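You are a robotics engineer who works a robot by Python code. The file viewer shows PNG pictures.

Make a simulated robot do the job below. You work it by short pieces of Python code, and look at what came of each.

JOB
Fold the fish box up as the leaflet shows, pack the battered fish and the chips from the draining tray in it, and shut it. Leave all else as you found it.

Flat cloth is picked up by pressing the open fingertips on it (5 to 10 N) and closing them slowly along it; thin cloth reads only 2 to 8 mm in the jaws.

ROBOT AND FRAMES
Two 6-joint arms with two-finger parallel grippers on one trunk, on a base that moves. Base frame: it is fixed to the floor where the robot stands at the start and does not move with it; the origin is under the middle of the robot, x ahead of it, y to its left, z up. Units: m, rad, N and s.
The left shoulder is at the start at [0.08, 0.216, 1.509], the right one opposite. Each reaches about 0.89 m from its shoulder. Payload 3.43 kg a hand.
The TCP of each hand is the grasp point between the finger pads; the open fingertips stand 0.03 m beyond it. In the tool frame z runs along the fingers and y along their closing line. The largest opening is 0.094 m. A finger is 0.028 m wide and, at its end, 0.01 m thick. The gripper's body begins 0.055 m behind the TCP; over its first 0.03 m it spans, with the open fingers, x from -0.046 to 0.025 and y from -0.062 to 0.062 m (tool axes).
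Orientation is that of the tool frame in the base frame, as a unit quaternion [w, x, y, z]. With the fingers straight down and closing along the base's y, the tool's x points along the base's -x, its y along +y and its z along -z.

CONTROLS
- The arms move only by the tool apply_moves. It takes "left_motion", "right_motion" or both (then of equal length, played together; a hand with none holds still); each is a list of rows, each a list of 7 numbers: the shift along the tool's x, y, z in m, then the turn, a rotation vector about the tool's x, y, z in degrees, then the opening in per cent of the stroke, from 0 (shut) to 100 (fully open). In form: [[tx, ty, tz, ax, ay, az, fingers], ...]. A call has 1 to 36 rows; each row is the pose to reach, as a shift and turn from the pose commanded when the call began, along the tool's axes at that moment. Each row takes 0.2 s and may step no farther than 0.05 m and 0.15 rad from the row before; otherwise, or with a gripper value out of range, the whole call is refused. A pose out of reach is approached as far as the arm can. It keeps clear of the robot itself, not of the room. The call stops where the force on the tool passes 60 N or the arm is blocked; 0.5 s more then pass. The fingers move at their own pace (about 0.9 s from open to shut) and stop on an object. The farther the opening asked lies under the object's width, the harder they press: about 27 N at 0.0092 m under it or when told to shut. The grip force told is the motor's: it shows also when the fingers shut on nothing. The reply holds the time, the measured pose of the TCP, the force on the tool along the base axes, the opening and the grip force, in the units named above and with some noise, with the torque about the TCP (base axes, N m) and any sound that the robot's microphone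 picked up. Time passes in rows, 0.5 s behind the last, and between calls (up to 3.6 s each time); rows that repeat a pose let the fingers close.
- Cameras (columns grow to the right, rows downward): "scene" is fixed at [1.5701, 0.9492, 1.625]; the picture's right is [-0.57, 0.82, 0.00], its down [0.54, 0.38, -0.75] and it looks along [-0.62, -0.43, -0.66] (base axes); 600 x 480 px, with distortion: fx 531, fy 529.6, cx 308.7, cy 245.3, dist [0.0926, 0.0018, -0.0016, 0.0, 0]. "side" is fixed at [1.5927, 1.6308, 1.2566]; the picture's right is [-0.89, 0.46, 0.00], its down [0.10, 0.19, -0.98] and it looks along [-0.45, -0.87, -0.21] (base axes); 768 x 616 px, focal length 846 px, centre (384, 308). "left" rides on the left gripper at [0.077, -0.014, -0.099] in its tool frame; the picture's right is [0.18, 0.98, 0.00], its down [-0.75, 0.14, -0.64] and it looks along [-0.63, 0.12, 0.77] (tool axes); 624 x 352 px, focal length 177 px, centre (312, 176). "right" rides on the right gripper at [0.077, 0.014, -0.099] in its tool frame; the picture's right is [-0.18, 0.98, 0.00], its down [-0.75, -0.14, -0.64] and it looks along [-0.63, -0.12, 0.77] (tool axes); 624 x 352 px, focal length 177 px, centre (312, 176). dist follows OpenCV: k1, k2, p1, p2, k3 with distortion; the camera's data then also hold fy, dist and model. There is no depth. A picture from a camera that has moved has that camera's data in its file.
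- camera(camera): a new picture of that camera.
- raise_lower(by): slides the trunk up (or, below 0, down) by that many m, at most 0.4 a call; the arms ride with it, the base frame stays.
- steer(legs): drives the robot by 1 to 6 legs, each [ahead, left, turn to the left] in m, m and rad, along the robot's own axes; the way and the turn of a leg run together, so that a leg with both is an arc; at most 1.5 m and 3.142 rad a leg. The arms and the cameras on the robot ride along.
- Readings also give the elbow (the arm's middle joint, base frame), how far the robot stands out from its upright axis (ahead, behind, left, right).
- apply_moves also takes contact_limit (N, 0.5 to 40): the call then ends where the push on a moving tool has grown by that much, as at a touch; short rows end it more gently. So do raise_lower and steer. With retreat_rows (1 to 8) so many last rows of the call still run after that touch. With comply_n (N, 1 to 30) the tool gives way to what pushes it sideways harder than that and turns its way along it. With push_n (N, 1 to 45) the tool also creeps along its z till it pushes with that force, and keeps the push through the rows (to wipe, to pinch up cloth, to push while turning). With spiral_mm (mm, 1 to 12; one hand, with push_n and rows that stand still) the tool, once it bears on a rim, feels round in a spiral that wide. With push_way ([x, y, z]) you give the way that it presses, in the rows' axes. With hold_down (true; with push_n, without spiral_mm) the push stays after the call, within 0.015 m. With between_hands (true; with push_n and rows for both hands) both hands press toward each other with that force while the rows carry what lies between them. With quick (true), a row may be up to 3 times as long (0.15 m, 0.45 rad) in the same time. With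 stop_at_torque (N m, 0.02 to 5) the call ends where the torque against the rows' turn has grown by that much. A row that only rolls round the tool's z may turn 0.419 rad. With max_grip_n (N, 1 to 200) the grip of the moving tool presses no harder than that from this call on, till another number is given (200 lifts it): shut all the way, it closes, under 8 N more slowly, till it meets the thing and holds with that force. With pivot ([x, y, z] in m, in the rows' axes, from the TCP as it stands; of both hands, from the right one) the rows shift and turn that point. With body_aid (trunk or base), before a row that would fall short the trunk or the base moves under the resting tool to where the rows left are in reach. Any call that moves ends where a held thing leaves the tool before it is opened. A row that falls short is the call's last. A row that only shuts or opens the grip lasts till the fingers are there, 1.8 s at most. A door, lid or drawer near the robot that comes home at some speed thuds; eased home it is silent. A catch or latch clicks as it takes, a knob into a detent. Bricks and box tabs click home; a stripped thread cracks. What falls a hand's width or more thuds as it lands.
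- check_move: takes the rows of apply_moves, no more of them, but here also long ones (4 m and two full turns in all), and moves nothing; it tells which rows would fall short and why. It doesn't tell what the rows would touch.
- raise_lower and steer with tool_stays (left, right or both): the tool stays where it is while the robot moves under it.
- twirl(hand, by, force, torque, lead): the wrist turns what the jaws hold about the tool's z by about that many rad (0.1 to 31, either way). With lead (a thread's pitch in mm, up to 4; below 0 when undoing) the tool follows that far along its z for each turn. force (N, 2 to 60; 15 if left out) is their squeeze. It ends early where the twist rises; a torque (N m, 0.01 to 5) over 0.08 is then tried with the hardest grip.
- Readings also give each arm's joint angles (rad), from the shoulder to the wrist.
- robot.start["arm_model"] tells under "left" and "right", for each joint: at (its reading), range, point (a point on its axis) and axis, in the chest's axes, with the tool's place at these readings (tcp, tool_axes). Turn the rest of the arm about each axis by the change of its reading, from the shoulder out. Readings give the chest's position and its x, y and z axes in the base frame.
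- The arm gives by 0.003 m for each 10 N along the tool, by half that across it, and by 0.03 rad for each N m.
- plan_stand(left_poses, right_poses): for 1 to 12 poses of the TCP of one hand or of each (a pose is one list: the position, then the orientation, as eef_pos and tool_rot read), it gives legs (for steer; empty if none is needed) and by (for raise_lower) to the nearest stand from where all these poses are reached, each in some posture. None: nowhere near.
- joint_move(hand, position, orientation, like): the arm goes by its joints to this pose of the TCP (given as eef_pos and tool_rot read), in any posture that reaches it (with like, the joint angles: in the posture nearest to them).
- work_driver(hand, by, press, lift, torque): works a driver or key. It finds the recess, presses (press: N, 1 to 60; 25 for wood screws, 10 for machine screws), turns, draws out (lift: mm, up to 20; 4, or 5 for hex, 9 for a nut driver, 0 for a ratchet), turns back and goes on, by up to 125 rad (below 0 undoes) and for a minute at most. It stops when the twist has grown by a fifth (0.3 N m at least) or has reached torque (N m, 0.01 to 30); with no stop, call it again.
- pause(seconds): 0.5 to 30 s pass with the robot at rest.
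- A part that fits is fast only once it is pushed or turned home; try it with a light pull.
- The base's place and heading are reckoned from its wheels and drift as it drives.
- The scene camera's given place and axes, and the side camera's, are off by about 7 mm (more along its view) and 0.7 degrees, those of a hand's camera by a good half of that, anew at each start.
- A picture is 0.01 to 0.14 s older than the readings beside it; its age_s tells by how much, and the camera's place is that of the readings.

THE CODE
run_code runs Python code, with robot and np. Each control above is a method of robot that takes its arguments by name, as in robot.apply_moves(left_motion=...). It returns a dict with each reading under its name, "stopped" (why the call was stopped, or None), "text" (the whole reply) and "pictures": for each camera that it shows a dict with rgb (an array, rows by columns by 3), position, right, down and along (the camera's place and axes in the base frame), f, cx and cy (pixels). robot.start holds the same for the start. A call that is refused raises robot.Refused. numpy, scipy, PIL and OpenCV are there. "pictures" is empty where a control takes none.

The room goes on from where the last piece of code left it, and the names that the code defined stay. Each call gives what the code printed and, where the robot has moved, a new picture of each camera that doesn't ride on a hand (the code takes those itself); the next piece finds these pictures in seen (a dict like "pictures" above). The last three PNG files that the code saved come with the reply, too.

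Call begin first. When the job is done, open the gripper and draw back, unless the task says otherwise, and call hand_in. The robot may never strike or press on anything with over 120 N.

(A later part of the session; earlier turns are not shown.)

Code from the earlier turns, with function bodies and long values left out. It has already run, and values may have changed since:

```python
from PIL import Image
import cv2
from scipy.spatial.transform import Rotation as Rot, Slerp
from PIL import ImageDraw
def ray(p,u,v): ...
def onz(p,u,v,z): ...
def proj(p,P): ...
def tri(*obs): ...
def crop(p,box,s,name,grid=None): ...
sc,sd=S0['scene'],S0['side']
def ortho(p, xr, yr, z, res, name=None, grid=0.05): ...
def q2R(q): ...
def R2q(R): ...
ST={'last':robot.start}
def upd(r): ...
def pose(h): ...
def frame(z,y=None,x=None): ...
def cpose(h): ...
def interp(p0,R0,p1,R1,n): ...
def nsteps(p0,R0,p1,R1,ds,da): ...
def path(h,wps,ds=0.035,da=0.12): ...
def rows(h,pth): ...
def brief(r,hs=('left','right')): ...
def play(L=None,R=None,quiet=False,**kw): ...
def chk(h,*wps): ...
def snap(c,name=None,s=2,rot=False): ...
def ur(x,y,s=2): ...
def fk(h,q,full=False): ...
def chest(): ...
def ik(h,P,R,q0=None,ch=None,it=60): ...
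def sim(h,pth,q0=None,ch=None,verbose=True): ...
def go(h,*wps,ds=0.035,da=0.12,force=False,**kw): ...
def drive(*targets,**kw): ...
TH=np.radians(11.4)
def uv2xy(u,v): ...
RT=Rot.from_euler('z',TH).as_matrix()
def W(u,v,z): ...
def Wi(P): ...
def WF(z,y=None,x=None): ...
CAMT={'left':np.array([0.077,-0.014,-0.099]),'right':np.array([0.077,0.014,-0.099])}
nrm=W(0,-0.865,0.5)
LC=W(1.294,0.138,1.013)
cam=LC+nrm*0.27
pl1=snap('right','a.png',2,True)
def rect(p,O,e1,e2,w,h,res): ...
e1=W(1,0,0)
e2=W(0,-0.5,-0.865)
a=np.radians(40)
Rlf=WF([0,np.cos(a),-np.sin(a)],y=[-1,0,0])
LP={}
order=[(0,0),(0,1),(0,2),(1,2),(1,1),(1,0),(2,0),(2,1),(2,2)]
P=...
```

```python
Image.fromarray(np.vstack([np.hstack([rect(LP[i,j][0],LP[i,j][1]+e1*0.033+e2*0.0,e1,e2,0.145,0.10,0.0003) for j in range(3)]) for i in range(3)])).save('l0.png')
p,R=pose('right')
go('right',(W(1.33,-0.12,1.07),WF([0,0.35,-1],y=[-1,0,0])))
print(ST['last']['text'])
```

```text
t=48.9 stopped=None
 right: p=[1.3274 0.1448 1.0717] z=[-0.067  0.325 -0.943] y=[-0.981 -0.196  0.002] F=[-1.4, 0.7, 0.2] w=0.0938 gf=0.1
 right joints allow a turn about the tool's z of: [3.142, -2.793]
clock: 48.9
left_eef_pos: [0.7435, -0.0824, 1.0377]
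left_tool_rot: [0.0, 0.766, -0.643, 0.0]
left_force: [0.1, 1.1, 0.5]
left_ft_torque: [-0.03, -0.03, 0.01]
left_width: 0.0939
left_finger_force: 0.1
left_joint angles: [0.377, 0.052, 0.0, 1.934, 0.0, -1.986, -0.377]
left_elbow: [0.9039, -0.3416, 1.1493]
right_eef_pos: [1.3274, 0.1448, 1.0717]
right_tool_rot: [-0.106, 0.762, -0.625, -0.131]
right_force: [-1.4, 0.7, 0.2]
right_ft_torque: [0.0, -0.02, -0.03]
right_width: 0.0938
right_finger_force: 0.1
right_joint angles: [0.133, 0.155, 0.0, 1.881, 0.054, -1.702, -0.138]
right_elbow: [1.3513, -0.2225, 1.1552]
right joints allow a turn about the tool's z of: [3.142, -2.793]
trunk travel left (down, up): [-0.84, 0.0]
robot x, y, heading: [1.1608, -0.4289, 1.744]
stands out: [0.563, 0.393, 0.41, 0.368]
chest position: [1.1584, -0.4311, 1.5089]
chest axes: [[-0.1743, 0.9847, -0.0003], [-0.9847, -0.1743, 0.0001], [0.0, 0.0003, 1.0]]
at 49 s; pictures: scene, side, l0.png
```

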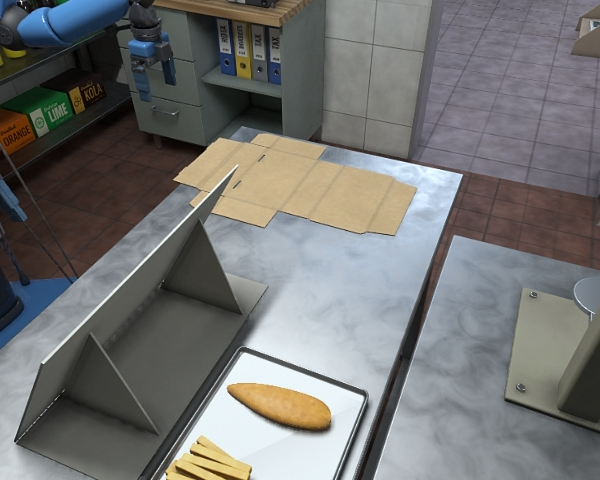

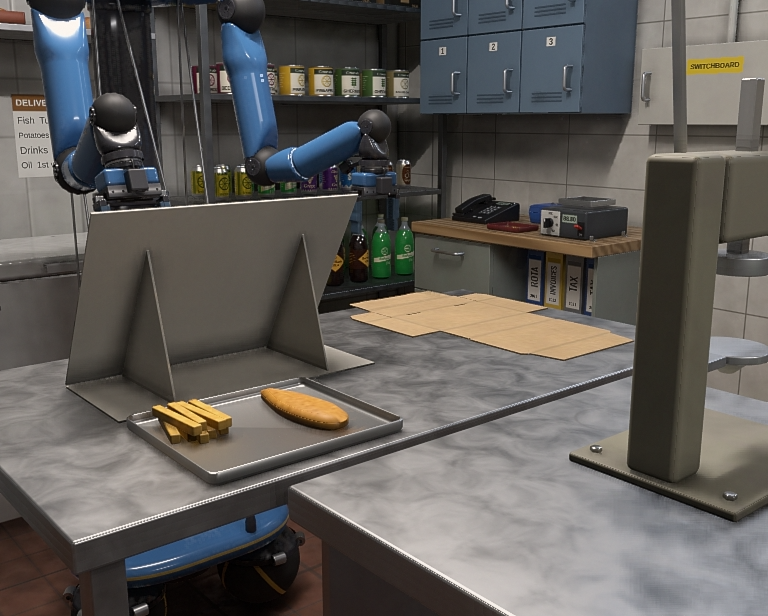

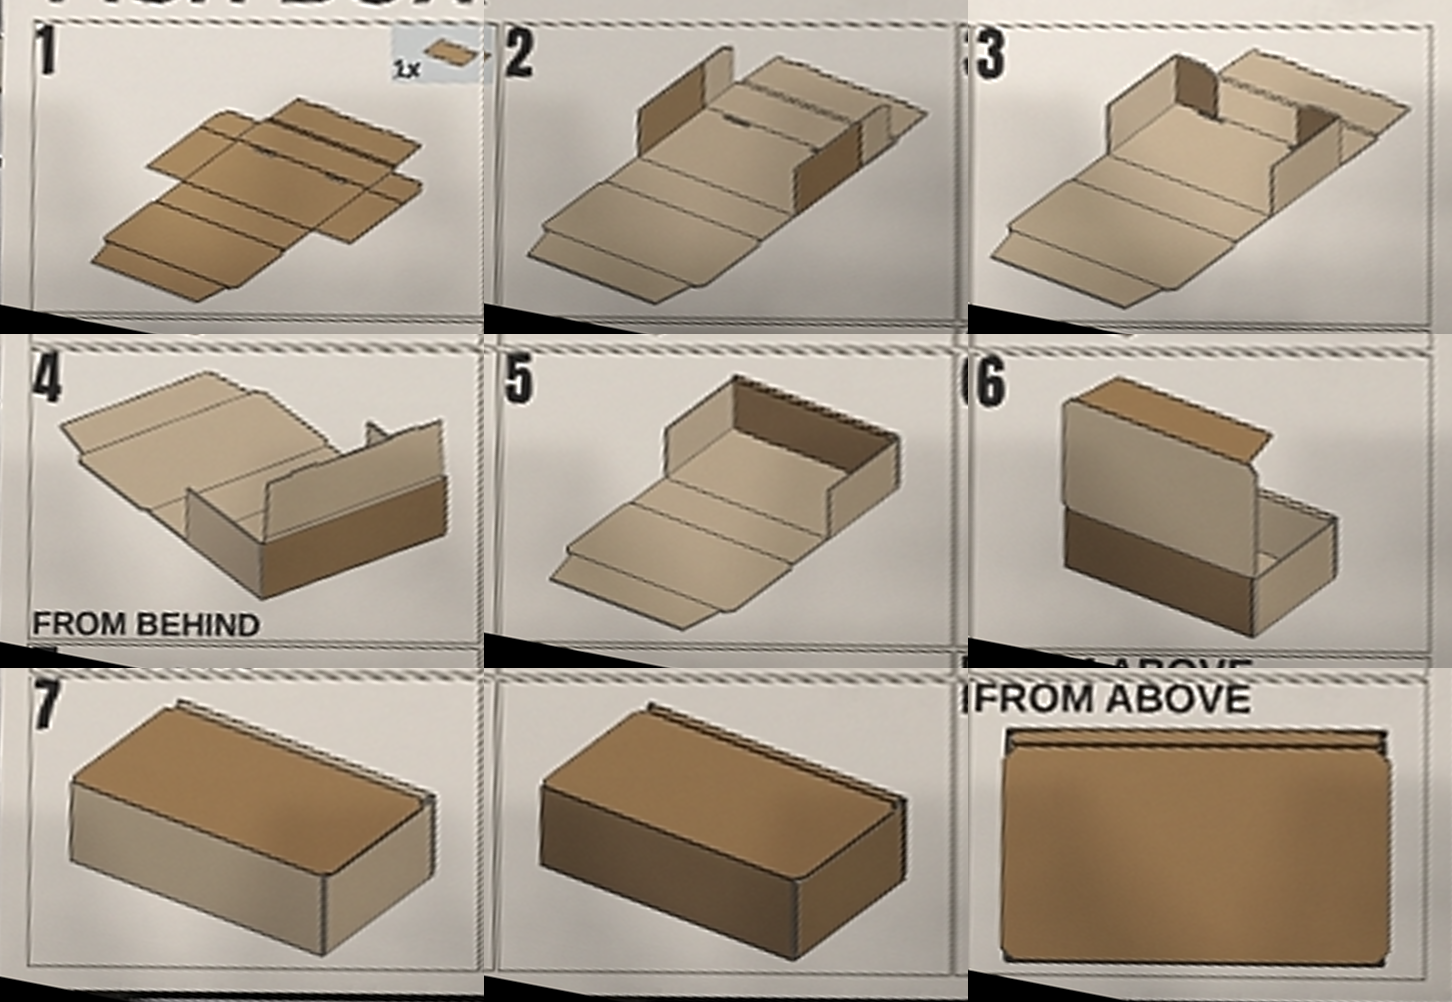

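```python
drive((*uv2xy(0.78,-0.58),TH+np.pi/2))
for h in ('left','right'): print(Wi(pose(h)[0]))
a=np.radians(70)
Rv=WF([0,np.cos(a),-np.sin(a)],y=[-1,0,0])
L=path('left',[(W(0.62,-0.05,1.09),Rv)]);R=path('right',[(W(0.92,-0.05,1.09),Rv)])
if sim('left',L) and sim('right',R): play(L,R)
pa=snap('left','a.png',2,True);pb=snap('right','b.png',2,True)
```

```text
t=51.5 stopped=None
 left: p=[ 0.4478 -0.0789  1.0371] z=[ 0.001  0.002 -1.   ] y=[-0.98  -0.201 -0.002] F=[-0.2, 0.0, 0.0] w=0.0939 gf=0.1
 right: p=[1.026  0.1634 1.0725] z=[-0.071  0.324 -0.943] y=[-0.976 -0.219 -0.002] F=[-0.6, 0.0, -0.2] w=0.0938 gf=0.1
[0.8691, -0.4193, 1.776] [0.563, 0.386, 0.412, 0.363]
[ 0.4234 -0.1659  1.0371]
[ 1.0381 -0.0426  1.0725]
left sim worst 0.0 margins [1.57 1.2  0.57 2.81 0.04 2.71] bad [] 0 of 7 q [-0.16  0.15  0.    1.94 -0.06 -1.75  0.14]
right sim worst 0.0 margins [1.69 1.3  0.63 2.8  0.26 2.84] bad [] 0 of 4 q [-0.18  0.16  0.    1.94 -0.06 -1.75  0.16]
t=53.4 stopped=None
 left: p=[0.622  0.0739 1.0898] z=[-0.069  0.329 -0.942] y=[-0.98  -0.198  0.003] F=[1.3, -0.1, -0.3] w=0.0939 gf=0.3
 right: p=[0.9127 0.1312 1.089 ] z=[-0.069  0.333 -0.94 ] y=[-0.979 -0.202  0.   ] F=[0.6, -0.2, 0.2] w=0.0938 gf=0.0
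 left joints allow a turn about the tool's z of: [3.142, -2.793] | right joints allow a turn about the tool's z of: [2.793, -3.142]
at 53 s; pictures: scene, side, a.png, b.png
```

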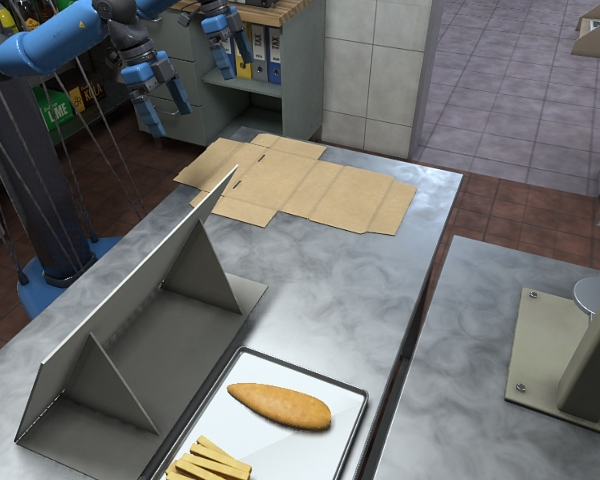

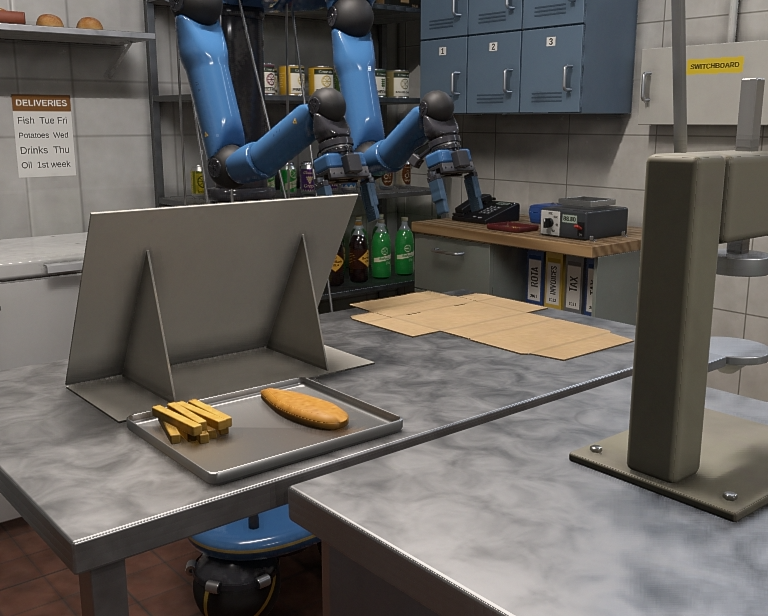

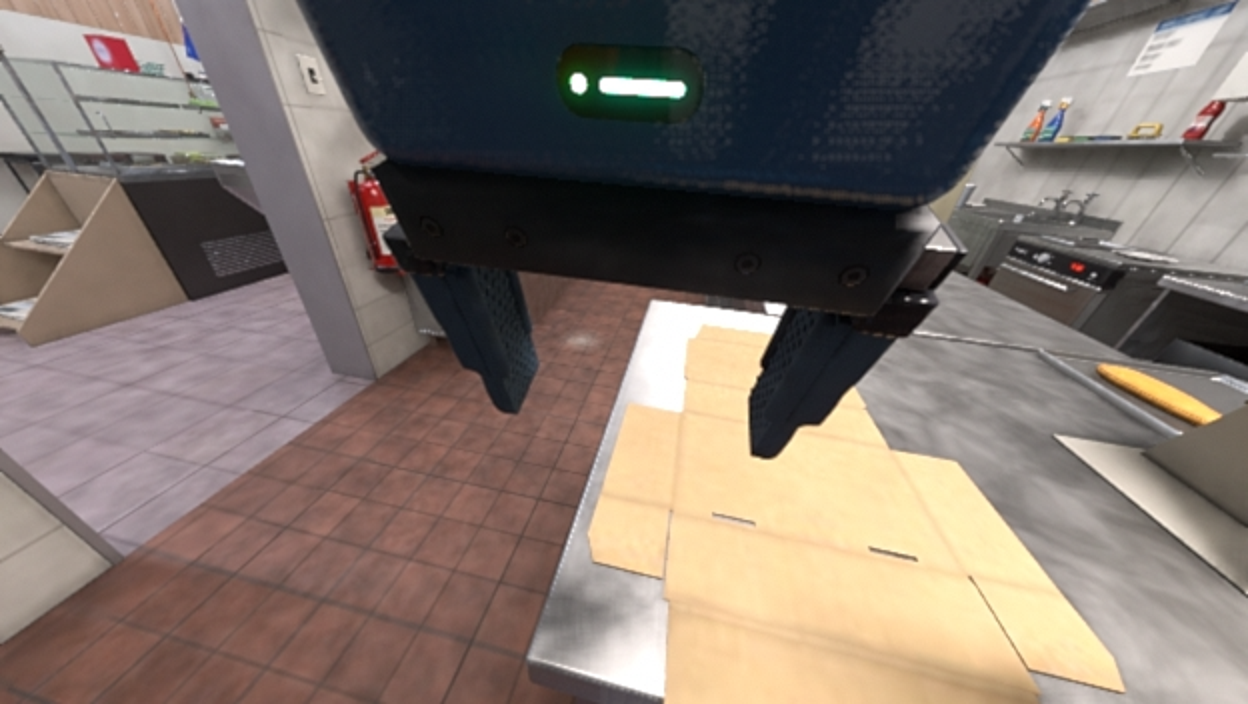

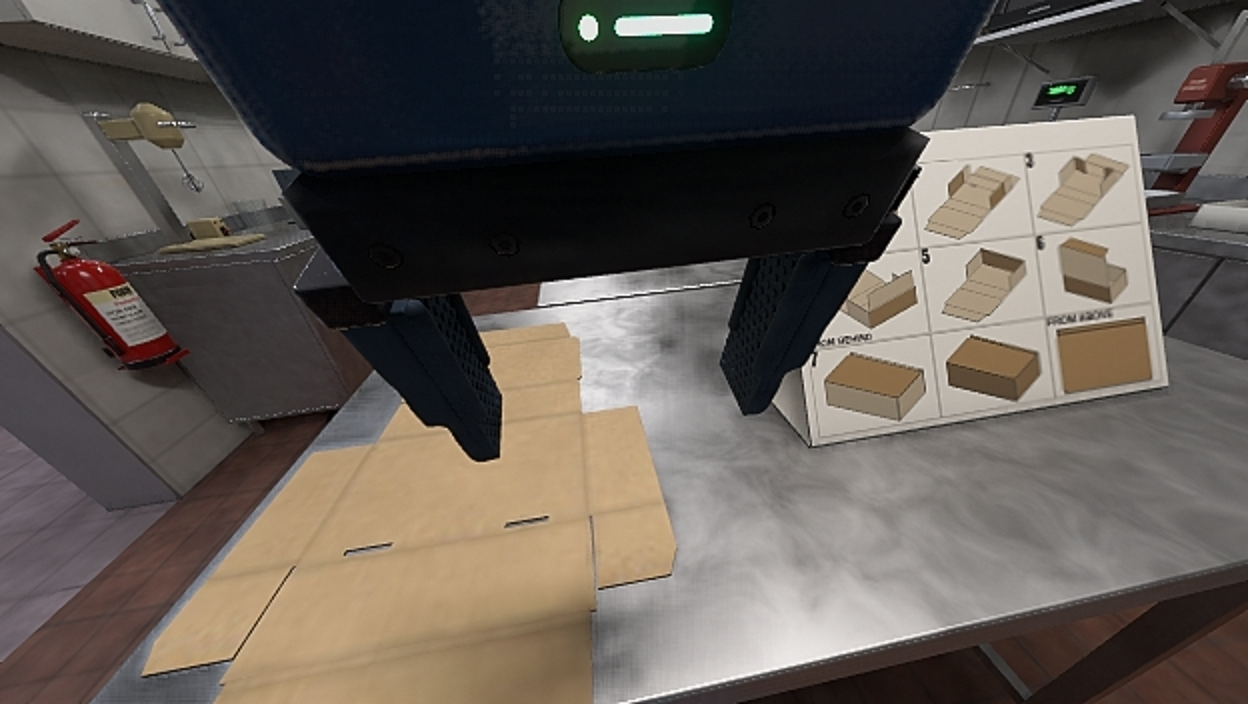

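```python
Rd=WF([0,0,-1],y=[-1,0,0])
def orthoT(p,ur_,vr,z,res,name=None,grid=0.05):
    us=np.arange(ur_[0],ur_[1],res); vs=np.arange(vr[1],vr[0],-res)
    U,V=np.meshgrid(us,vs)
    P=np.stack([U,V,np.full_like(U,z)],-1).reshape(-1,3)@RT.T
    uv=proj(p,P); dep=(P-np.array(p['position']))@np.array(p['along']); uv[dep<0.01]=-10
    uv=uv.reshape(U.shape+(2,)).astype(np.float32)
    im=Image.fromarray(cv2.remap(p['rgb'],uv[...,0],uv[...,1],cv2.INTER_CUBIC))
    d=ImageDraw.Draw(im)
    if grid:
        for v in np.arange(np.ceil(vr[0]/grid)*grid,vr[1],grid):
            r=(vr[1]-v)/res; d.line([(0,r),(10,r)],fill=(255,255,0)); d.text((12,r-5),f"{v:.2f}",fill=(255,255,0))
            for u in np.arange(np.ceil(ur_[0]/grid)*grid,ur_[1],grid):
                c=(u-ur_[0])/res; d.line([(c-2,r),(c+2,r)],fill=(255,0,0)); d.line([(c,r-2),(c,r+2)],fill=(255,0,0))
        for u in np.arange(np.ceil(ur_[0]/grid)*grid,ur_[1],grid):
            c=(u-ur_[0])/res; d.line([(c,0),(c,10)],fill=(255,255,0)); d.text((c-10,12),f"{u:.2f}",fill=(255,255,0))
    if name: im.save(name)
    return im
go('right',(W(1.02,-0.03,1.0),Rd,0),(W(1.02,-0.03,0.935),Rd,0))
r=go('right',(W(1.02,-0.03,0.895),Rd,0),ds=0.002,contact_limit=3)
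r=upd(robot.pause(seconds=0.6)); brief(r,('right',))
orthoT(pb,(0.52,1.05),(-0.2,0.5),0.882,0.0007,'b.png')
orthoT(pa,(0.52,1.05),(-0.2,0.5),0.882,0.0007,'a.png')
```

```text
t=55.1 stopped=None
 right: p=[1.0051 0.1724 0.9331] z=[ 0.002 -0.004 -1.   ] y=[-0.979 -0.203 -0.001] F=[0.2, 1.0, -1.1] w=0.0 gf=21.4
 right joints allow a turn about the tool's z of: [2.967, -2.793]
t=58.4 stopped=stopped in row 14 (right hand): the force on the tool changed by as much as was asked; the commanded pose now lies on the row's line, as far along as the tool got
 right: p=[1.0072 0.1712 0.9107] z=[ 0.002 -0.004 -1.   ] y=[-0.979 -0.203 -0.001] F=[-0.1, -1.9, 1.4] w=0.0 gf=21.9
 right joints allow a turn about the tool's z of: [2.967, -2.793] | stopped in row 14 (right hand): the force on the tool changed by as much as was asked; the commanded pose now lies on the row's line, as far along as the tool got
t=59.0 stopped=None
 right: p=[1.0072 0.1714 0.9107] z=[ 0.003 -0.003 -1.   ] y=[-0.979 -0.203 -0.003] F=[0.04, -0.55, 1.03] w=0.0 gf=21.5
at 59 s; pictures: scene, side, b.png, a.png
```

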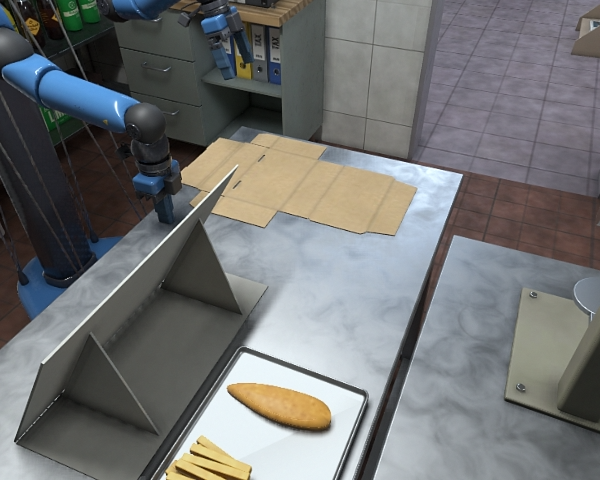

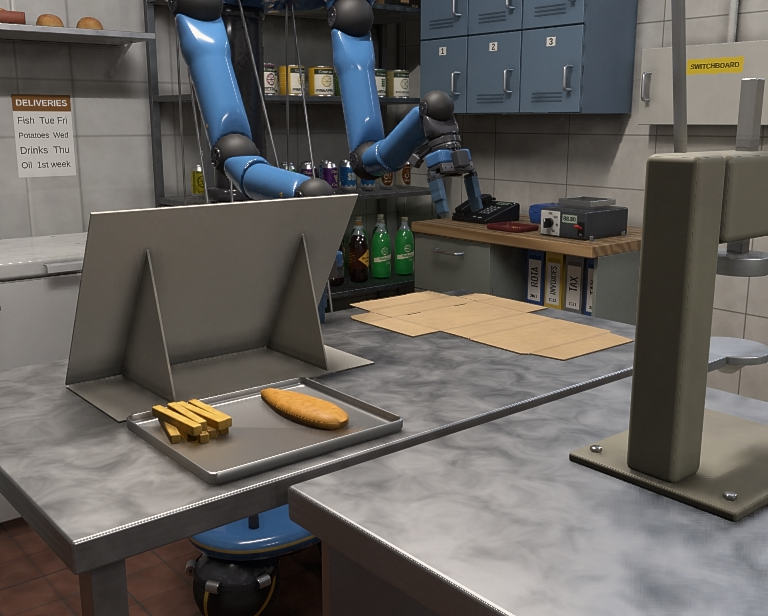

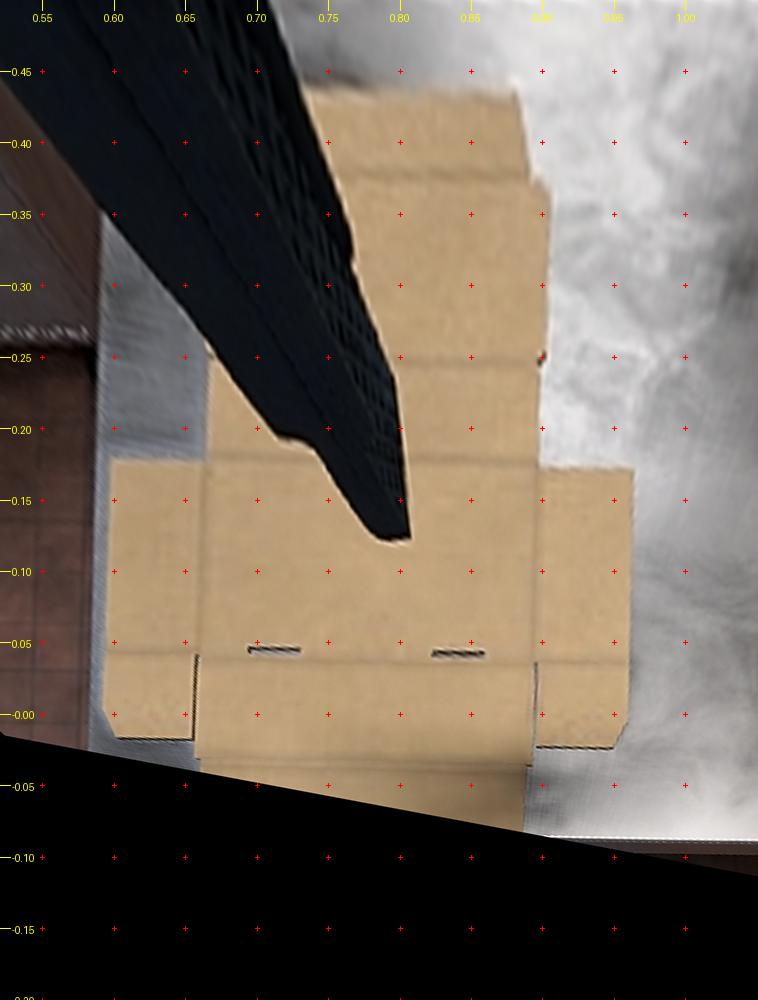

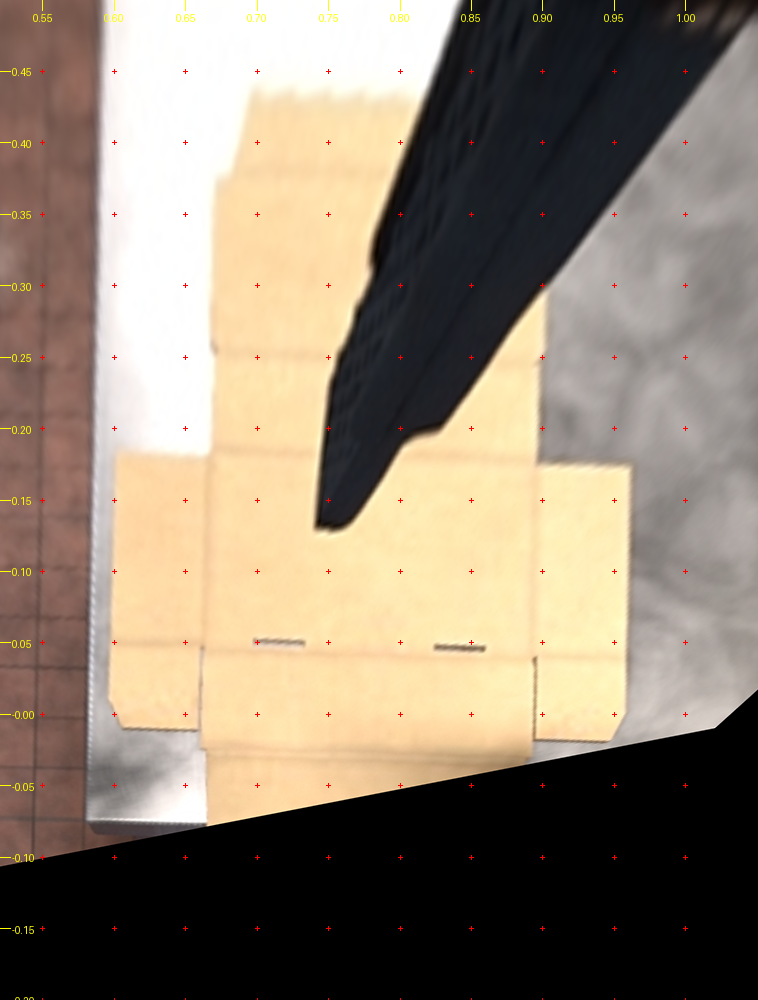

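```python
ZT=0.8805
def Ryaw(deg,tilt=0):
    # yaw about z of the table frame (0: camera on the robot's side); tilt: fingers lean toward the tool's -x
    t=np.radians(tilt)
    return RT@Rot.from_euler('z',deg,degrees=True).as_matrix()@frame([0,np.sin(t),-np.cos(t)],y=[-1,0,0])
def viewpose(h,target,yaw,tilt,dist,off=17):
    R=Ryaw(yaw,tilt); o=np.radians(off)
    d=R@np.array([-np.sin(o),0,np.cos(o)])
    return np.array(target)-d*dist-R@CAMT[h],R
go('right',(W(1.02,-0.03,1.0),Rd,100),quiet=True)
go('left',(W(0.42,-0.08,1.05),Rd),quiet=True)
CAL={'left':[],'right':[]}
T0=W(0.78,0.04,ZT)
for yaw,tilt,dist in [(0,0,0.26),(0,20,0.27),(0,0,0.19),(60,0,0.24),(110,0,0.23),(20,-8,0.24),(-60,0,0.24),(-120,0,0.22)]:
    P,R=viewpose('right',T0,yaw,tilt,dist)
    pth=path('right',[(P,R)])
    if sim('right',pth,verbose=False):
        play(R=pth,quiet=True); robot.pause(seconds=0.5); CAL['right'].append(snap('right'))
go('right',(W(0.95,0.0,1.03),Ryaw(-40)),(W(1.05,-0.08,1.04),Rd),quiet=True)
for yaw,tilt,dist in [(0,0,0.26),(0,20,0.27),(0,0,0.19),(-60,0,0.24),(-110,0,0.23),(-20,-8,0.24),(60,0,0.24),(120,0,0.22)]:
    P,R=viewpose('left',T0,yaw,tilt,dist)
    pth=path('left',[(P,R)])
    if sim('left',pth,verbose=False):
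        play(L=pth,quiet=True); robot.pause(seconds=0.5); CAL['left'].append(snap('left'))
go('left',(W(0.6,0.0,1.03),Ryaw(40)),(W(0.5,-0.08,1.04),Rd),quiet=True)
for h in CAL:
    ims=[np.array(orthoT(p,(0.57,0.99),(-0.14,0.2),ZT+0.002,0.001)) for p in CAL[h]]
    while len(ims)<8: ims.append(ims[0]*0)
    Image.fromarray(np.vstack([np.hstack(ims[:4]),np.hstack(ims[4:])])).save(h+'.png')
```

```text
right sim worst 0.0152 margins [1.48 1.15 0.18 2.84 0.48 1.58] bad [8, 9, 10] 6 of 14 q [-0.35  0.9   0.    0.5   0.   -1.53  0.  ]
left sim worst 0.0073 margins [1.45 1.25 0.27 2.77 0.5  2.59] bad [2] 1 of 3 q [-0.35  0.91  0.    0.31  0.   -1.22  0.35]
left sim worst 0.0217 margins [1.47 1.15 0.18 2.84 0.51 1.6 ] bad [6, 7, 8] 8 of 14 q [-0.36  0.93  0.    0.43  0.   -1.5   0.01]
at 109 s; pictures: scene, side, left.png, right.png
```

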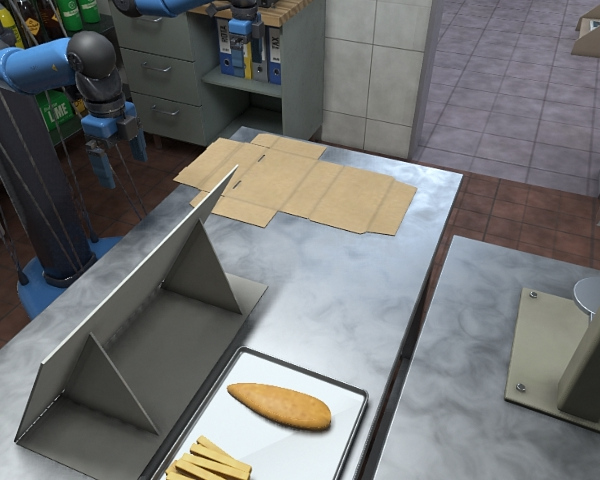

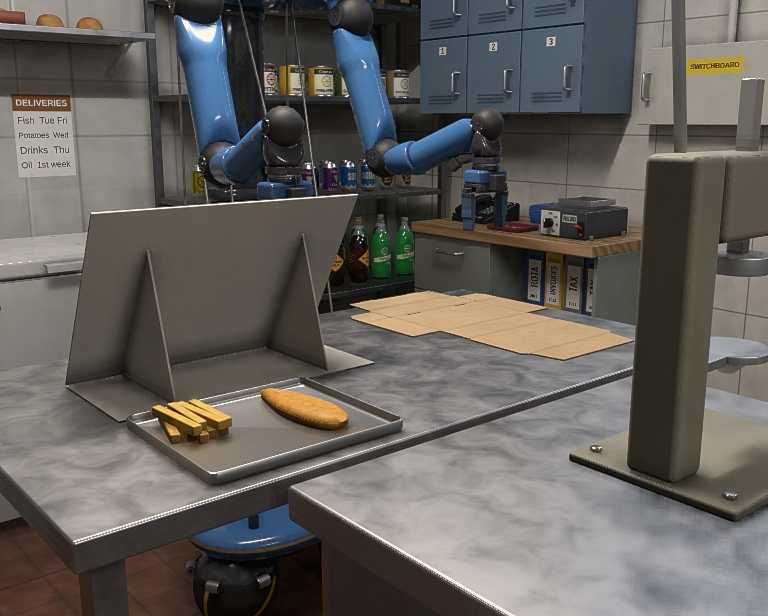

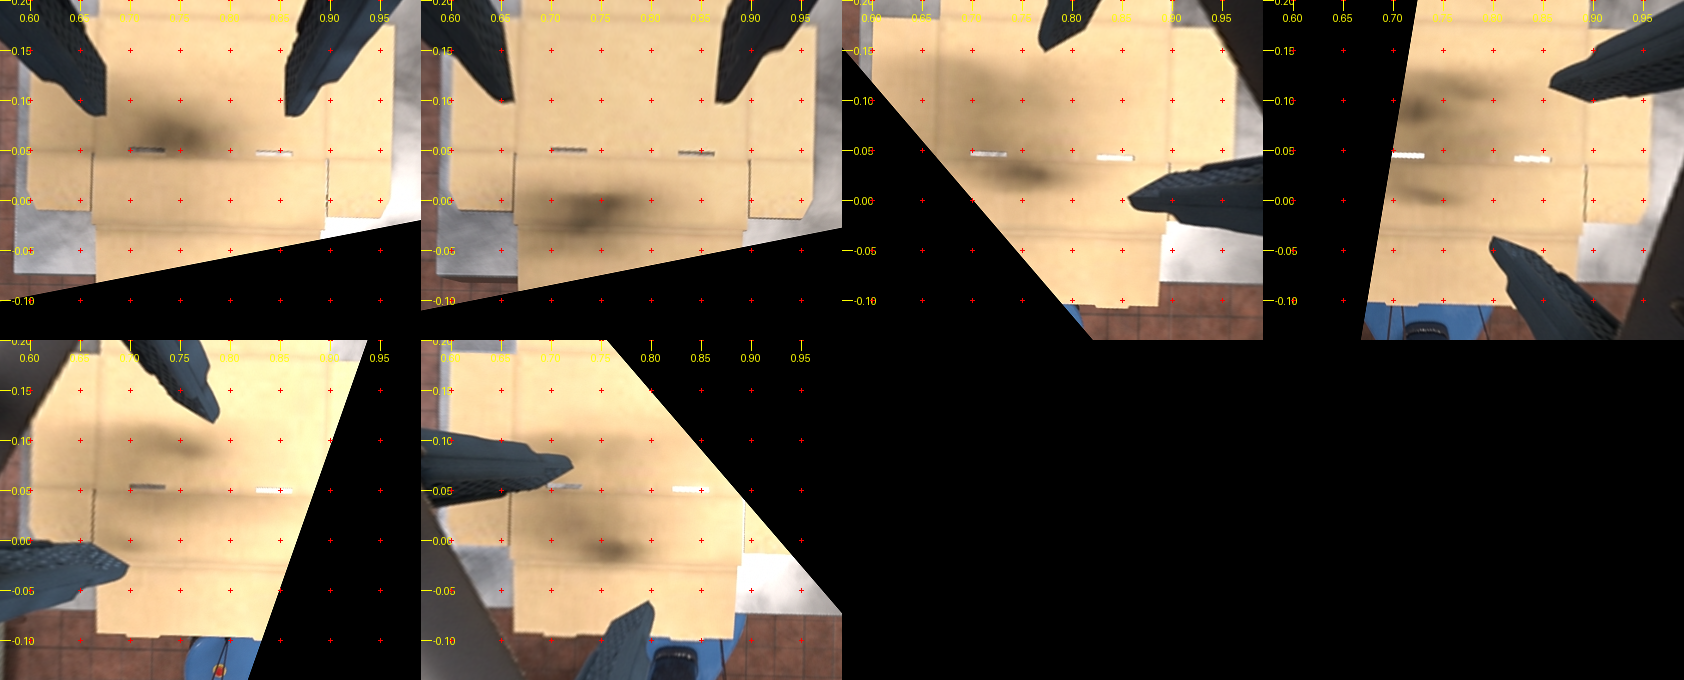

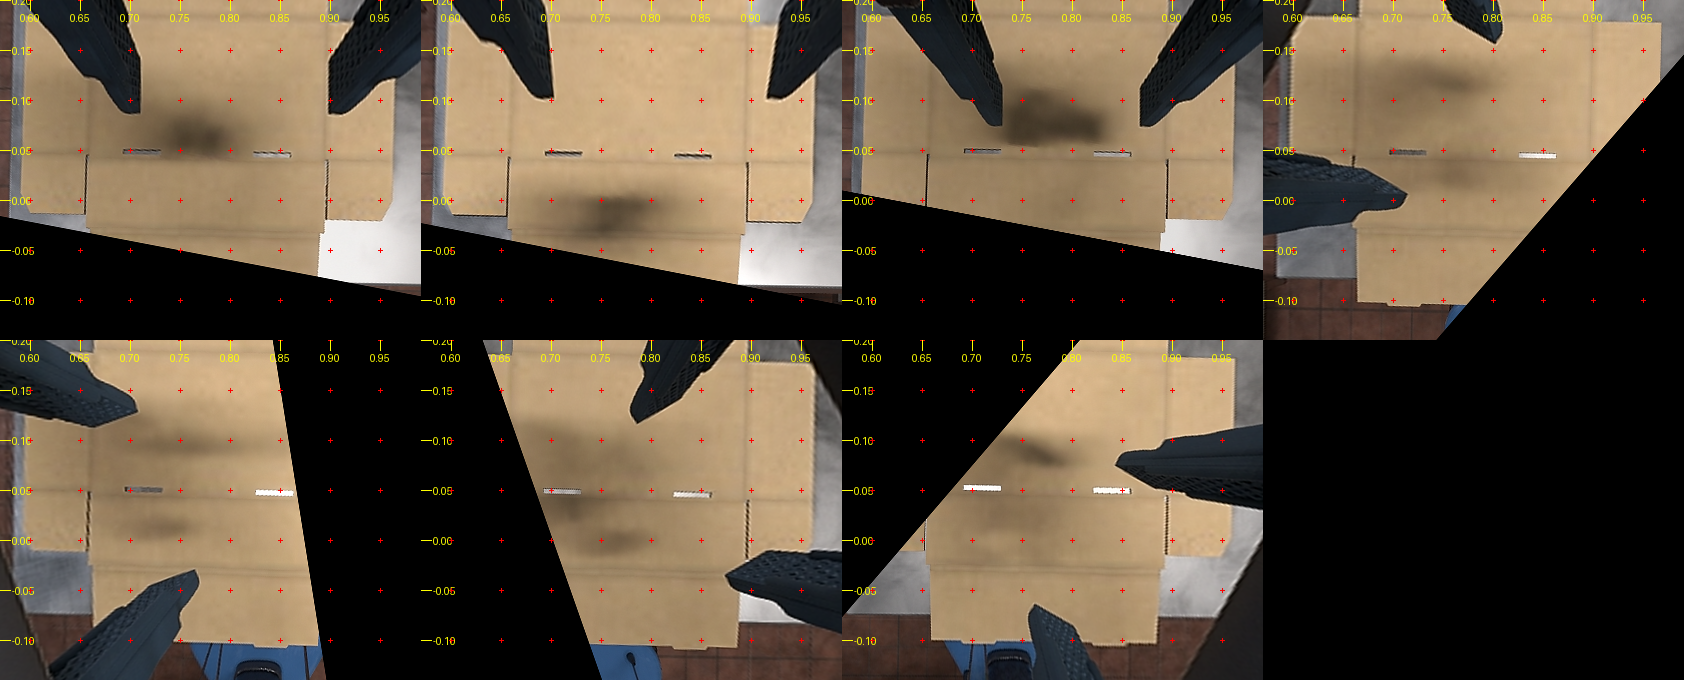

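```python
from scipy.optimize import least_squares
from scipy.ndimage import map_coordinates, gaussian_filter
DEL={'left':np.zeros(6),'right':np.zeros(6),'scene':np.zeros(6),'side':np.zeros(6)}
def corr(p,d):
    C=np.stack([p['right'],p['down'],p['along']],1)
    q=dict(p); q['position']=np.array(p['position'])+C@d[:3]; C2=C@Rot.from_rotvec(d[3:]).as_matrix()
    q['right'],q['down'],q['along']=C2.T; return q
# gripper masks from dark pixels common to all views
MASK={}
for h in CAL:
    st=np.array([p['rgb'].astype(int) for p in CAL[h]])
    m=((st[...,0]-st[...,2]).max(0)<12)
    MASK[h]=cv2.dilate(cv2.morphologyEx(m.astype(np.uint8),cv2.MORPH_OPEN,np.ones((5,5))),np.ones((9,9)))>0
PN=dict(so=0.1835,sb=0.136,ef=-0.057,iw=0.112,inf=-0.142,sa0=0.047,sa1=0.083,sb0=0.0055,sb1=0.0095,bw=0.115,lw=0.119,te=0.395)
# (axis, param, sign, range, outward sign)
EDG=[]
for s in (-1,1):
    EDG+=[('a','so',s,(-0.03,0.125),s),('b','sb',1,(s*0.125,s*0.175),1),('b','ef',1,(s*0.126,s*0.165),-1),('a','iw',s,(-0.135,-0.085),s),
          ('a','sa0',s,(0.007,0.008),s),('a','sa1',s,(0.007,0.008),-s),('b','sb0',1,(s*0.052,s*0.078),1),('b','sb1',1,(s*0.052,s*0.078),-1),
          ('a','bw',s,(0.145,0.198),s),('a','lw',s,(0.22,0.31),s),('b','inf',1,(s*0.088,s*0.107),-1),('b','inf',1,(s*0.002,s*0.04),-1)]
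BP=np.array([0.777,0.0405,np.radians(-1.2)])
def B2W(ab,bp,z):
    c,s=np.cos(bp[2]),np.sin(bp[2]); ab=np.atleast_2d(ab)
    return np.stack([bp[0]+c*ab[:,0]-s*ab[:,1],bp[1]+s*ab[:,0]+c*ab[:,1],np.full(len(ab),z)],1)@RT.T
def W2B(P,bp):
    Q=np.atleast_2d(P)@RT; c,s=np.cos(bp[2]),np.sin(bp[2]); du,dv=Q[:,0]-bp[0],Q[:,1]-bp[1]
    return np.stack([c*du+s*dv,-s*du+c*dv],1)
ZC=ZT+0.002
def measure(p,h,bp,pn,rng):
    q=corr(p,DEL[h]); Y=gaussian_filter(p['rgb'][...,0].astype(float)-p['rgb'][...,2],0.5); out=[]
    for k,(ax,nm,sg,(t0,t1),o) in enumerate(EDG):
        n=max(2,int(abs(t1-t0)/0.006))
        for t in np.linspace(t0,t1,n):
            rr=rng if not nm.startswith(('sb0','sb1')) else min(rng,0.004)
            ds=np.linspace(-rr,rr,41); val=sg*pn[nm]+o*ds
            ab=np.stack([val,np.full(41,t)],1) if ax=='a' else np.stack([np.full(41,t),val],1)
            uv=proj(q,B2W(ab,bp,ZC))
            H,Wd=Y.shape
            if uv.min()<2 or uv[:,0].max()>Wd-3 or uv[:,1].max()>H-3: continue
            if h in MASK and MASK[h][uv[:,1].astype(int),uv[:,0].astype(int)].any(): continue
            y=map_coordinates(Y,[uv[:,1],uv[:,0]],order=1)
            i1=np.argmin(y); 
            if i1<3: continue
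            hi=y[:i1].max(); lo=y[i1]
            if hi<35 or hi-lo<0.5*hi: continue
            th=(hi+lo)/2; j=i1
            while j>0 and y[j-1]<th: j-=1
            if j==0: continue
            f=(y[j-1]-th)/(y[j-1]-y[j]); out.append((k,*(uv[j-1]+f*(uv[j]-uv[j-1]))))
    return np.array(out)
def backp(q,uv,z):
    if 'dist' in q: return np.array([onz(q,u,v,z) for u,v in uv])
    d=np.array(q['along'])+((uv[:,0]-q['cx'])/q['f'])[:,None]*q['right']+((uv[:,1]-q['cy'])/q['f'])[:,None]*q['down']
    return q['position']+d*((z-q['position'][2])/d[:,2])[:,None]
views=[(p,h) for h in CAL for p in CAL[h]]+[(pa,'left'),(pb,'right')]
names=list(PN)
for it,rng in enumerate([0.009,0.007,0.004,0.003]):
    M=[measure(p,h,BP,PN,rng) for p,h in views]
    def res(x):
        dl={'left':x[:6],'right':x[6:12]}; bp=x[12:15]; pn=dict(zip(names,x[15:])); out=[]
        for (p,h),m in zip(views,M):
            if len(m)==0: continue
            ab=W2B(backp(corr(p,dl[h]),m[:,1:],ZC),bp)
            out.append([ab[i,0 if EDG[int(k)][0]=='a' else 1]-EDG[int(k)][2]*pn[EDG[int(k)][1]] for i,k in enumerate(m[:,0])])
        out.append(x[:12]*np.tile([0.1]*3+[0.06]*3,2)); out.append([0.01*(pn['te']-0.395), (pn['sb0']+pn['sb1'])/2-0.0075])
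        return np.concatenate(out)*1000
    x0=np.r_[DEL['left'],DEL['right'],BP,[PN[n] for n in names]]
    s=least_squares(res,x0,loss='soft_l1',f_scale=0.7,x_scale=0.001)
    x=s.x; DEL['left'],DEL['right'],BP=x[:6],x[6:12],x[12:15]; PN=dict(zip(names,x[15:]))
    print(len(s.fun),np.median(np.abs(s.fun)),np.std(s.fun))
print(DEL,BP,np.degrees(BP[2]),{k:round(v,4) for k,v in PN.items()})
```

```text
1322 0.42419463138033964 0.8147376305162721
1448 0.4068445949786115 0.7802444596919506
1453 0.3500810598737192 0.6114735048402187
1423 0.28799899800417 0.4952777136329968
{'left': array([ 0.0071,  0.001 , -0.0019, -0.0031, -0.0104, -0.0012]), 'right': array([-0.0007, -0.0007,  0.0036, -0.0058, -0.0021,  0.0111]), 'scene': array([0., 0., 0., 0., 0., 0.]), 'side': array([0., 0., 0., 0., 0., 0.])} [ 0.7768  0.0411 -0.0334] -1.9125394923630956 {'so': np.float64(0.1836), 'sb': np.float64(0.1408), 'ef': np.float64(-0.0554), 'iw': np.float64(0.113), 'inf': np.float64(-0.1426), 'sa0': np.float64(0.0458), 'sa1': np.float64(0.0827), 'sb0': np.float64(0.0047), 'sb1': np.float64(0.0103), 'bw': np.float64(0.1166), 'lw': np.float64(0.1197), 'te': np.float64(0.395)}
at 109 s; pictures: none, as the robot has not moved
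```

```python
O_=B2W([0,0],BP,ZT)[0]; TH0=TH; TH=TH0+BP[2]; RT=Rot.from_euler('z',TH).as_matrix()
def W(u,v,z): return O_+RT@np.array([u,v,z],float)
def Wi(P): return (np.array(P,float)-O_)@RT
def Wn(A): return O_+np.asarray(A,float)@RT.T
def uv2xy(u,v): return tuple(W(u,v,0)[:2])
Rd=WF([0,0,-1],y=[-1,0,0])
def orthoT(p,ur_,vr,z,res,name=None,grid=0.05,ret_mask=None):
    us=np.arange(ur_[0],ur_[1],res); vs=np.arange(vr[1],vr[0],-res)
    U,V=np.meshgrid(us,vs)
    P=Wn(np.stack([U,V,np.full_like(U,z)],-1).reshape(-1,3))
    uv=proj(p,P); dep=(P-np.array(p['position']))@np.array(p['along']); uv[dep<0.01]=-10
    uv=uv.reshape(U.shape+(2,)).astype(np.float32)
    arr=cv2.remap(p['rgb'],uv[...,0],uv[...,1],cv2.INTER_CUBIC)
    if ret_mask is not None: return arr,cv2.remap((~ret_mask).astype(np.float32),uv[...,0],uv[...,1],cv2.INTER_LINEAR)>0.99
    return gridim(arr,ur_,vr,res,grid,name)
def gridim(arr,ur_,vr,res,grid,name):
    im=Image.fromarray(arr); d=ImageDraw.Draw(im)
    if grid:
        for v in np.arange(np.ceil(vr[0]/grid)*grid,vr[1],grid):
            r=(vr[1]-v)/res; d.line([(0,r),(10,r)],fill=(255,255,0)); d.text((12,r-5),f"{v:.2f}",fill=(0,0,255))
            for u in np.arange(np.ceil(ur_[0]/grid)*grid,ur_[1],grid):
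                c=(u-ur_[0])/res; d.line([(c-2,r),(c+2,r)],fill=(255,0,0)); d.line([(c,r-2),(c,r+2)],fill=(255,0,0))
        for u in np.arange(np.ceil(ur_[0]/grid)*grid,ur_[1],grid):
            c=(u-ur_[0])/res; d.line([(c,0),(c,10)],fill=(255,255,0)); d.text((c-10,12),f"{u:.2f}",fill=(0,0,255))
    if name: im.save(name)
    return im
U_,V_=(-0.22,0.22),(-0.16,0.42); acc=0;wt=0
for p,h in views:
    arr,m=orthoT(corr(p,DEL[h]),U_,V_,0.002,0.0005,ret_mask=MASK[h])
    w=m*(3 if h=='right' else 1.); acc=acc+arr*w[...,None]; wt=wt+w
mos=(acc/np.maximum(wt,1e-6)[...,None])
gridim(mos.astype(np.uint8),U_,V_,0.0005,0.02,'a.png')
g=mos.mean(2); hp=g-gaussian_filter(g,8)
vs=np.arange(V_[1],V_[0],-0.0005); us=np.arange(U_[0],U_[1],0.0005)
from scipy.signal import find_peaks
pr_=hp[:,np.abs(us)<0.1].mean(1); i,_=find_peaks(-pr_,height=0.8); print('creases v',[(round(vs[k],4),round(pr_[k],1)) for k in i])
pr_=hp[:,(np.abs(us)<0.175)&(np.abs(us)>0.125)].mean(1); i,_=find_peaks(-pr_,height=0.8); print('side creases v',[(round(vs[k],4),round(pr_[k],1)) for k in i])
pr_=hp[(vs>0.015)&(vs<0.13)].mean(0); i,_=find_peaks(-pr_,height=0.8); print('creases u',[(round(us[k],4),round(pr_[k],1)) for k in i])
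```

```text
creases v [(np.float64(0.403), np.float64(-2.7)), (np.float64(0.392), np.float64(-1.8)), (np.float64(0.346), np.float64(-4.5)), (np.float64(0.2305), np.float64(-1.3)), (np.float64(0.2135), np.float64(-4.9)), (np.float64(0.1675), np.float64(-1.5)), (np.float64(0.144), np.float64(-5.0)), (np.float64(0.0095), np.float64(-3.5)), (np.float64(0.001), np.float64(-5.8)), (np.float64(-0.0675), np.float64(-4.2)), (np.float64(-0.075), np.float64(-4.8)), (np.float64(-0.1435), np.float64(-13.7)), (np.float64(-0.146), np.float64(-20.2))]
side creases v [(np.float64(0.396), np.float64(-1.1)), (np.float64(0.341), np.float64(-1.2)), (np.float64(0.323), np.float64(-0.8)), (np.float64(0.322), np.float64(-0.8)), (np.float64(0.321), np.float64(-0.8)), (np.float64(0.249), np.float64(-1.8)), (np.float64(0.2465), np.float64(-1.3)), (np.float64(0.2455), np.float64(-1.3)), (np.float64(0.1685), np.float64(-2.0)), (np.float64(0.1665), np.float64(-1.9)), (np.float64(0.1645), np.float64(-2.1)), (np.float64(0.156), np.float64(-1.1)), (np.float64(0.1545), np.float64(-1.0)), (np.float64(0.153), np.float64(-1.0)), (np.float64(0.1425), np.float64(-15.3)), (np.float64(0.004), np.float64(-6.1)), (np.float64(-0.0565), np.float64(-33.8)), (np.float64(-0.1195), np.float64(-24.0)), (np.float64(-0.1215), np.float64(-18.8)), (np.float64(-0.126), np.float64(-6.3)), (np.float64(-0.1515), np.float64(-2.1))]
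creases u [(np.float64(-0.2105), np.float64(-1.2)), (np.float64(-0.1965), np.float64(-14.9)), (np.float64(-0.185), np.float64(-11.2)), (np.float64(-0.1175), np.float64(-5.4)), (np.float64(-0.042), np.float64(-1.4)), (np.float64(0.116), np.float64(-6.2)), (np.float64(0.185), np.float64(-14.5))]
at 109 s; pictures: a.png
```

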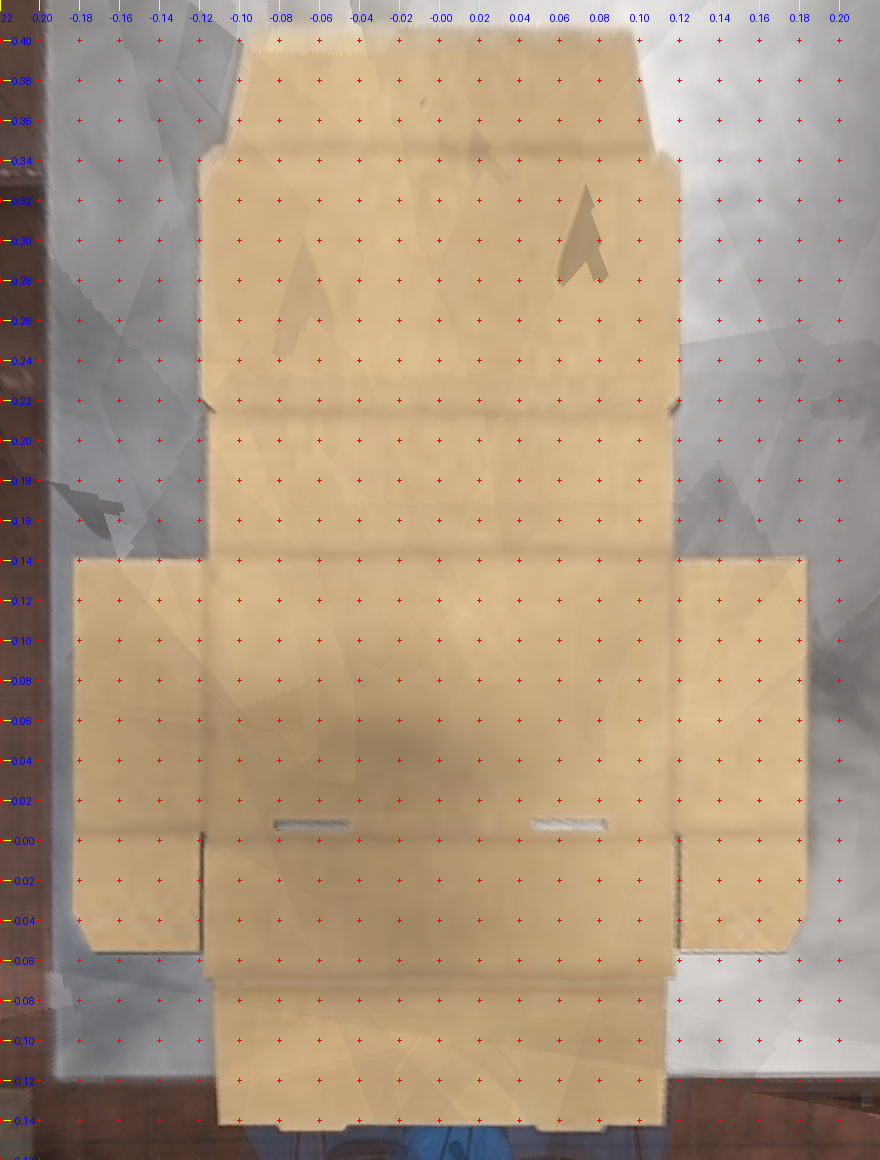

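```python
# blank outline points (work frame) and their pixels in the first fixed pictures
def px(x,y,box,s): return (box[0]+x/s-0.5,box[1]+y/s-0.5)
bs=(160,110);bd=(330,270)
PTS=[((0.097,0.405),px(940,500,bs,4),px(937,358,bd,4)),((-0.097,0.405),px(1029,314,bs,4),px(1216,283,bd,4)),
     ((0.1836,0.141),px(418,469,bs,4),px(332,264,bd,4)),((-0.1836,0.141),px(668,149,bs,4),px(871,152,bd,4)),
     ((0.113,-0.1426),px(51,277,bs,4),px(79,135,bd,4)),((-0.113,-0.1426),px(238,110,bs,4),px(397,84,bd,4)),
     ((0.1166,0.141),px(471,402,bs,4),px(441,243,bd,4)),((-0.1166,0.141),px(635,198,bs,4),px(789,170,bd,4)),
     ((0.064,0.0075),px(309,299,bs,4),px(333,174,bd,4)),((-0.064,0.0075),px(406,193,bs,4),px(522,138,bd,4))]
lp=corr(pb,DEL['right'])
def drift(p,d):
    Rz=Rot.from_euler('z',d[2]).as_matrix(); q=dict(p)
    q['position']=Rz@(np.array(p['position'])-O_)+O_+np.array([d[0],d[1],0])
    for k in ('right','down','along'): q[k]=Rz@np.array(p[k])
    return q
common=[((268,286),(374,363)),((237,166),(357,195)),((42,365),(91,212)),((15,441),(66,384))]
def res(x):
    a=drift(corr(sc,x[3:9]),x[:3]); b=drift(corr(sd,x[9:15]),x[:3]); out=[]
    for (u,v),s1,s2 in PTS:
        P=W(u,v,0.002); out+=list(proj(a,P)[0]-s1)+list(proj(b,P)[0]-s2)
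    for s1,s2 in common:
        X,_=tri((a,*s1),(b,*s2)); out+=list(0.5*(proj(a,X)[0]-s1))+list(0.5*(proj(b,X)[0]-s2))
    out+=list(x[3:]/np.tile([0.005,0.005,0.008,0.008,0.008,0.008],2)*0.5)
    return np.array(out)
s=least_squares(res,np.zeros(15),x_scale=0.01); print(s.x,np.std(s.fun[:40]))
DRIFT=s.x[:3].copy(); DEL['scene']=s.x[3:9]; DEL['side']=s.x[9:15]
def fix(p,c):
    q=corr(p,DEL[c]); return drift(q,DRIFT) if c in('scene','side') else q
def snap(c,name=None,s=2,rot=None):
    p=fix(robot.camera(camera=c)['pictures'][c],c)
    if name:
        im=Image.fromarray(p['rgb']); im=im.resize((int(im.width*s),int(im.height*s)),Image.BICUBIC)
        if (c in('left','right')) if rot is None else rot: im=im.rotate(180)
        im.save(name)
    return p
SC=fix(sc,'scene');SD=fix(sd,'side')
for s1,s2 in common: print(Wi(tri((SC,*s1),(SD,*s2))[0]))
print('base',Wi([*ST['last']['robot x, y, heading'][:2],0]),np.degrees(ST['last']['robot x, y, heading'][2]-TH))
orthoT(SC,(-0.3,1.0),(-0.2,0.7),0.002,0.001,'a.png',0.1)
```

```text
[ 0.0226  0.008  -0.0462  0.0036  0.0044  0.0154 -0.0006  0.0042 -0.0117 -0.004   0.0005  0.0008 -0.0038 -0.0006 -0.0049] 0.5498658052933189
[ 0.3396  0.2258 -0.0008]
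[0.3411 0.1832 0.2605]
[0.761  0.1865 0.2615]
[0.7583 0.0352 0.    ]
base [ 0.0135 -0.624  -0.8805] 92.2698439075973
at 109 s; pictures: a.png
```

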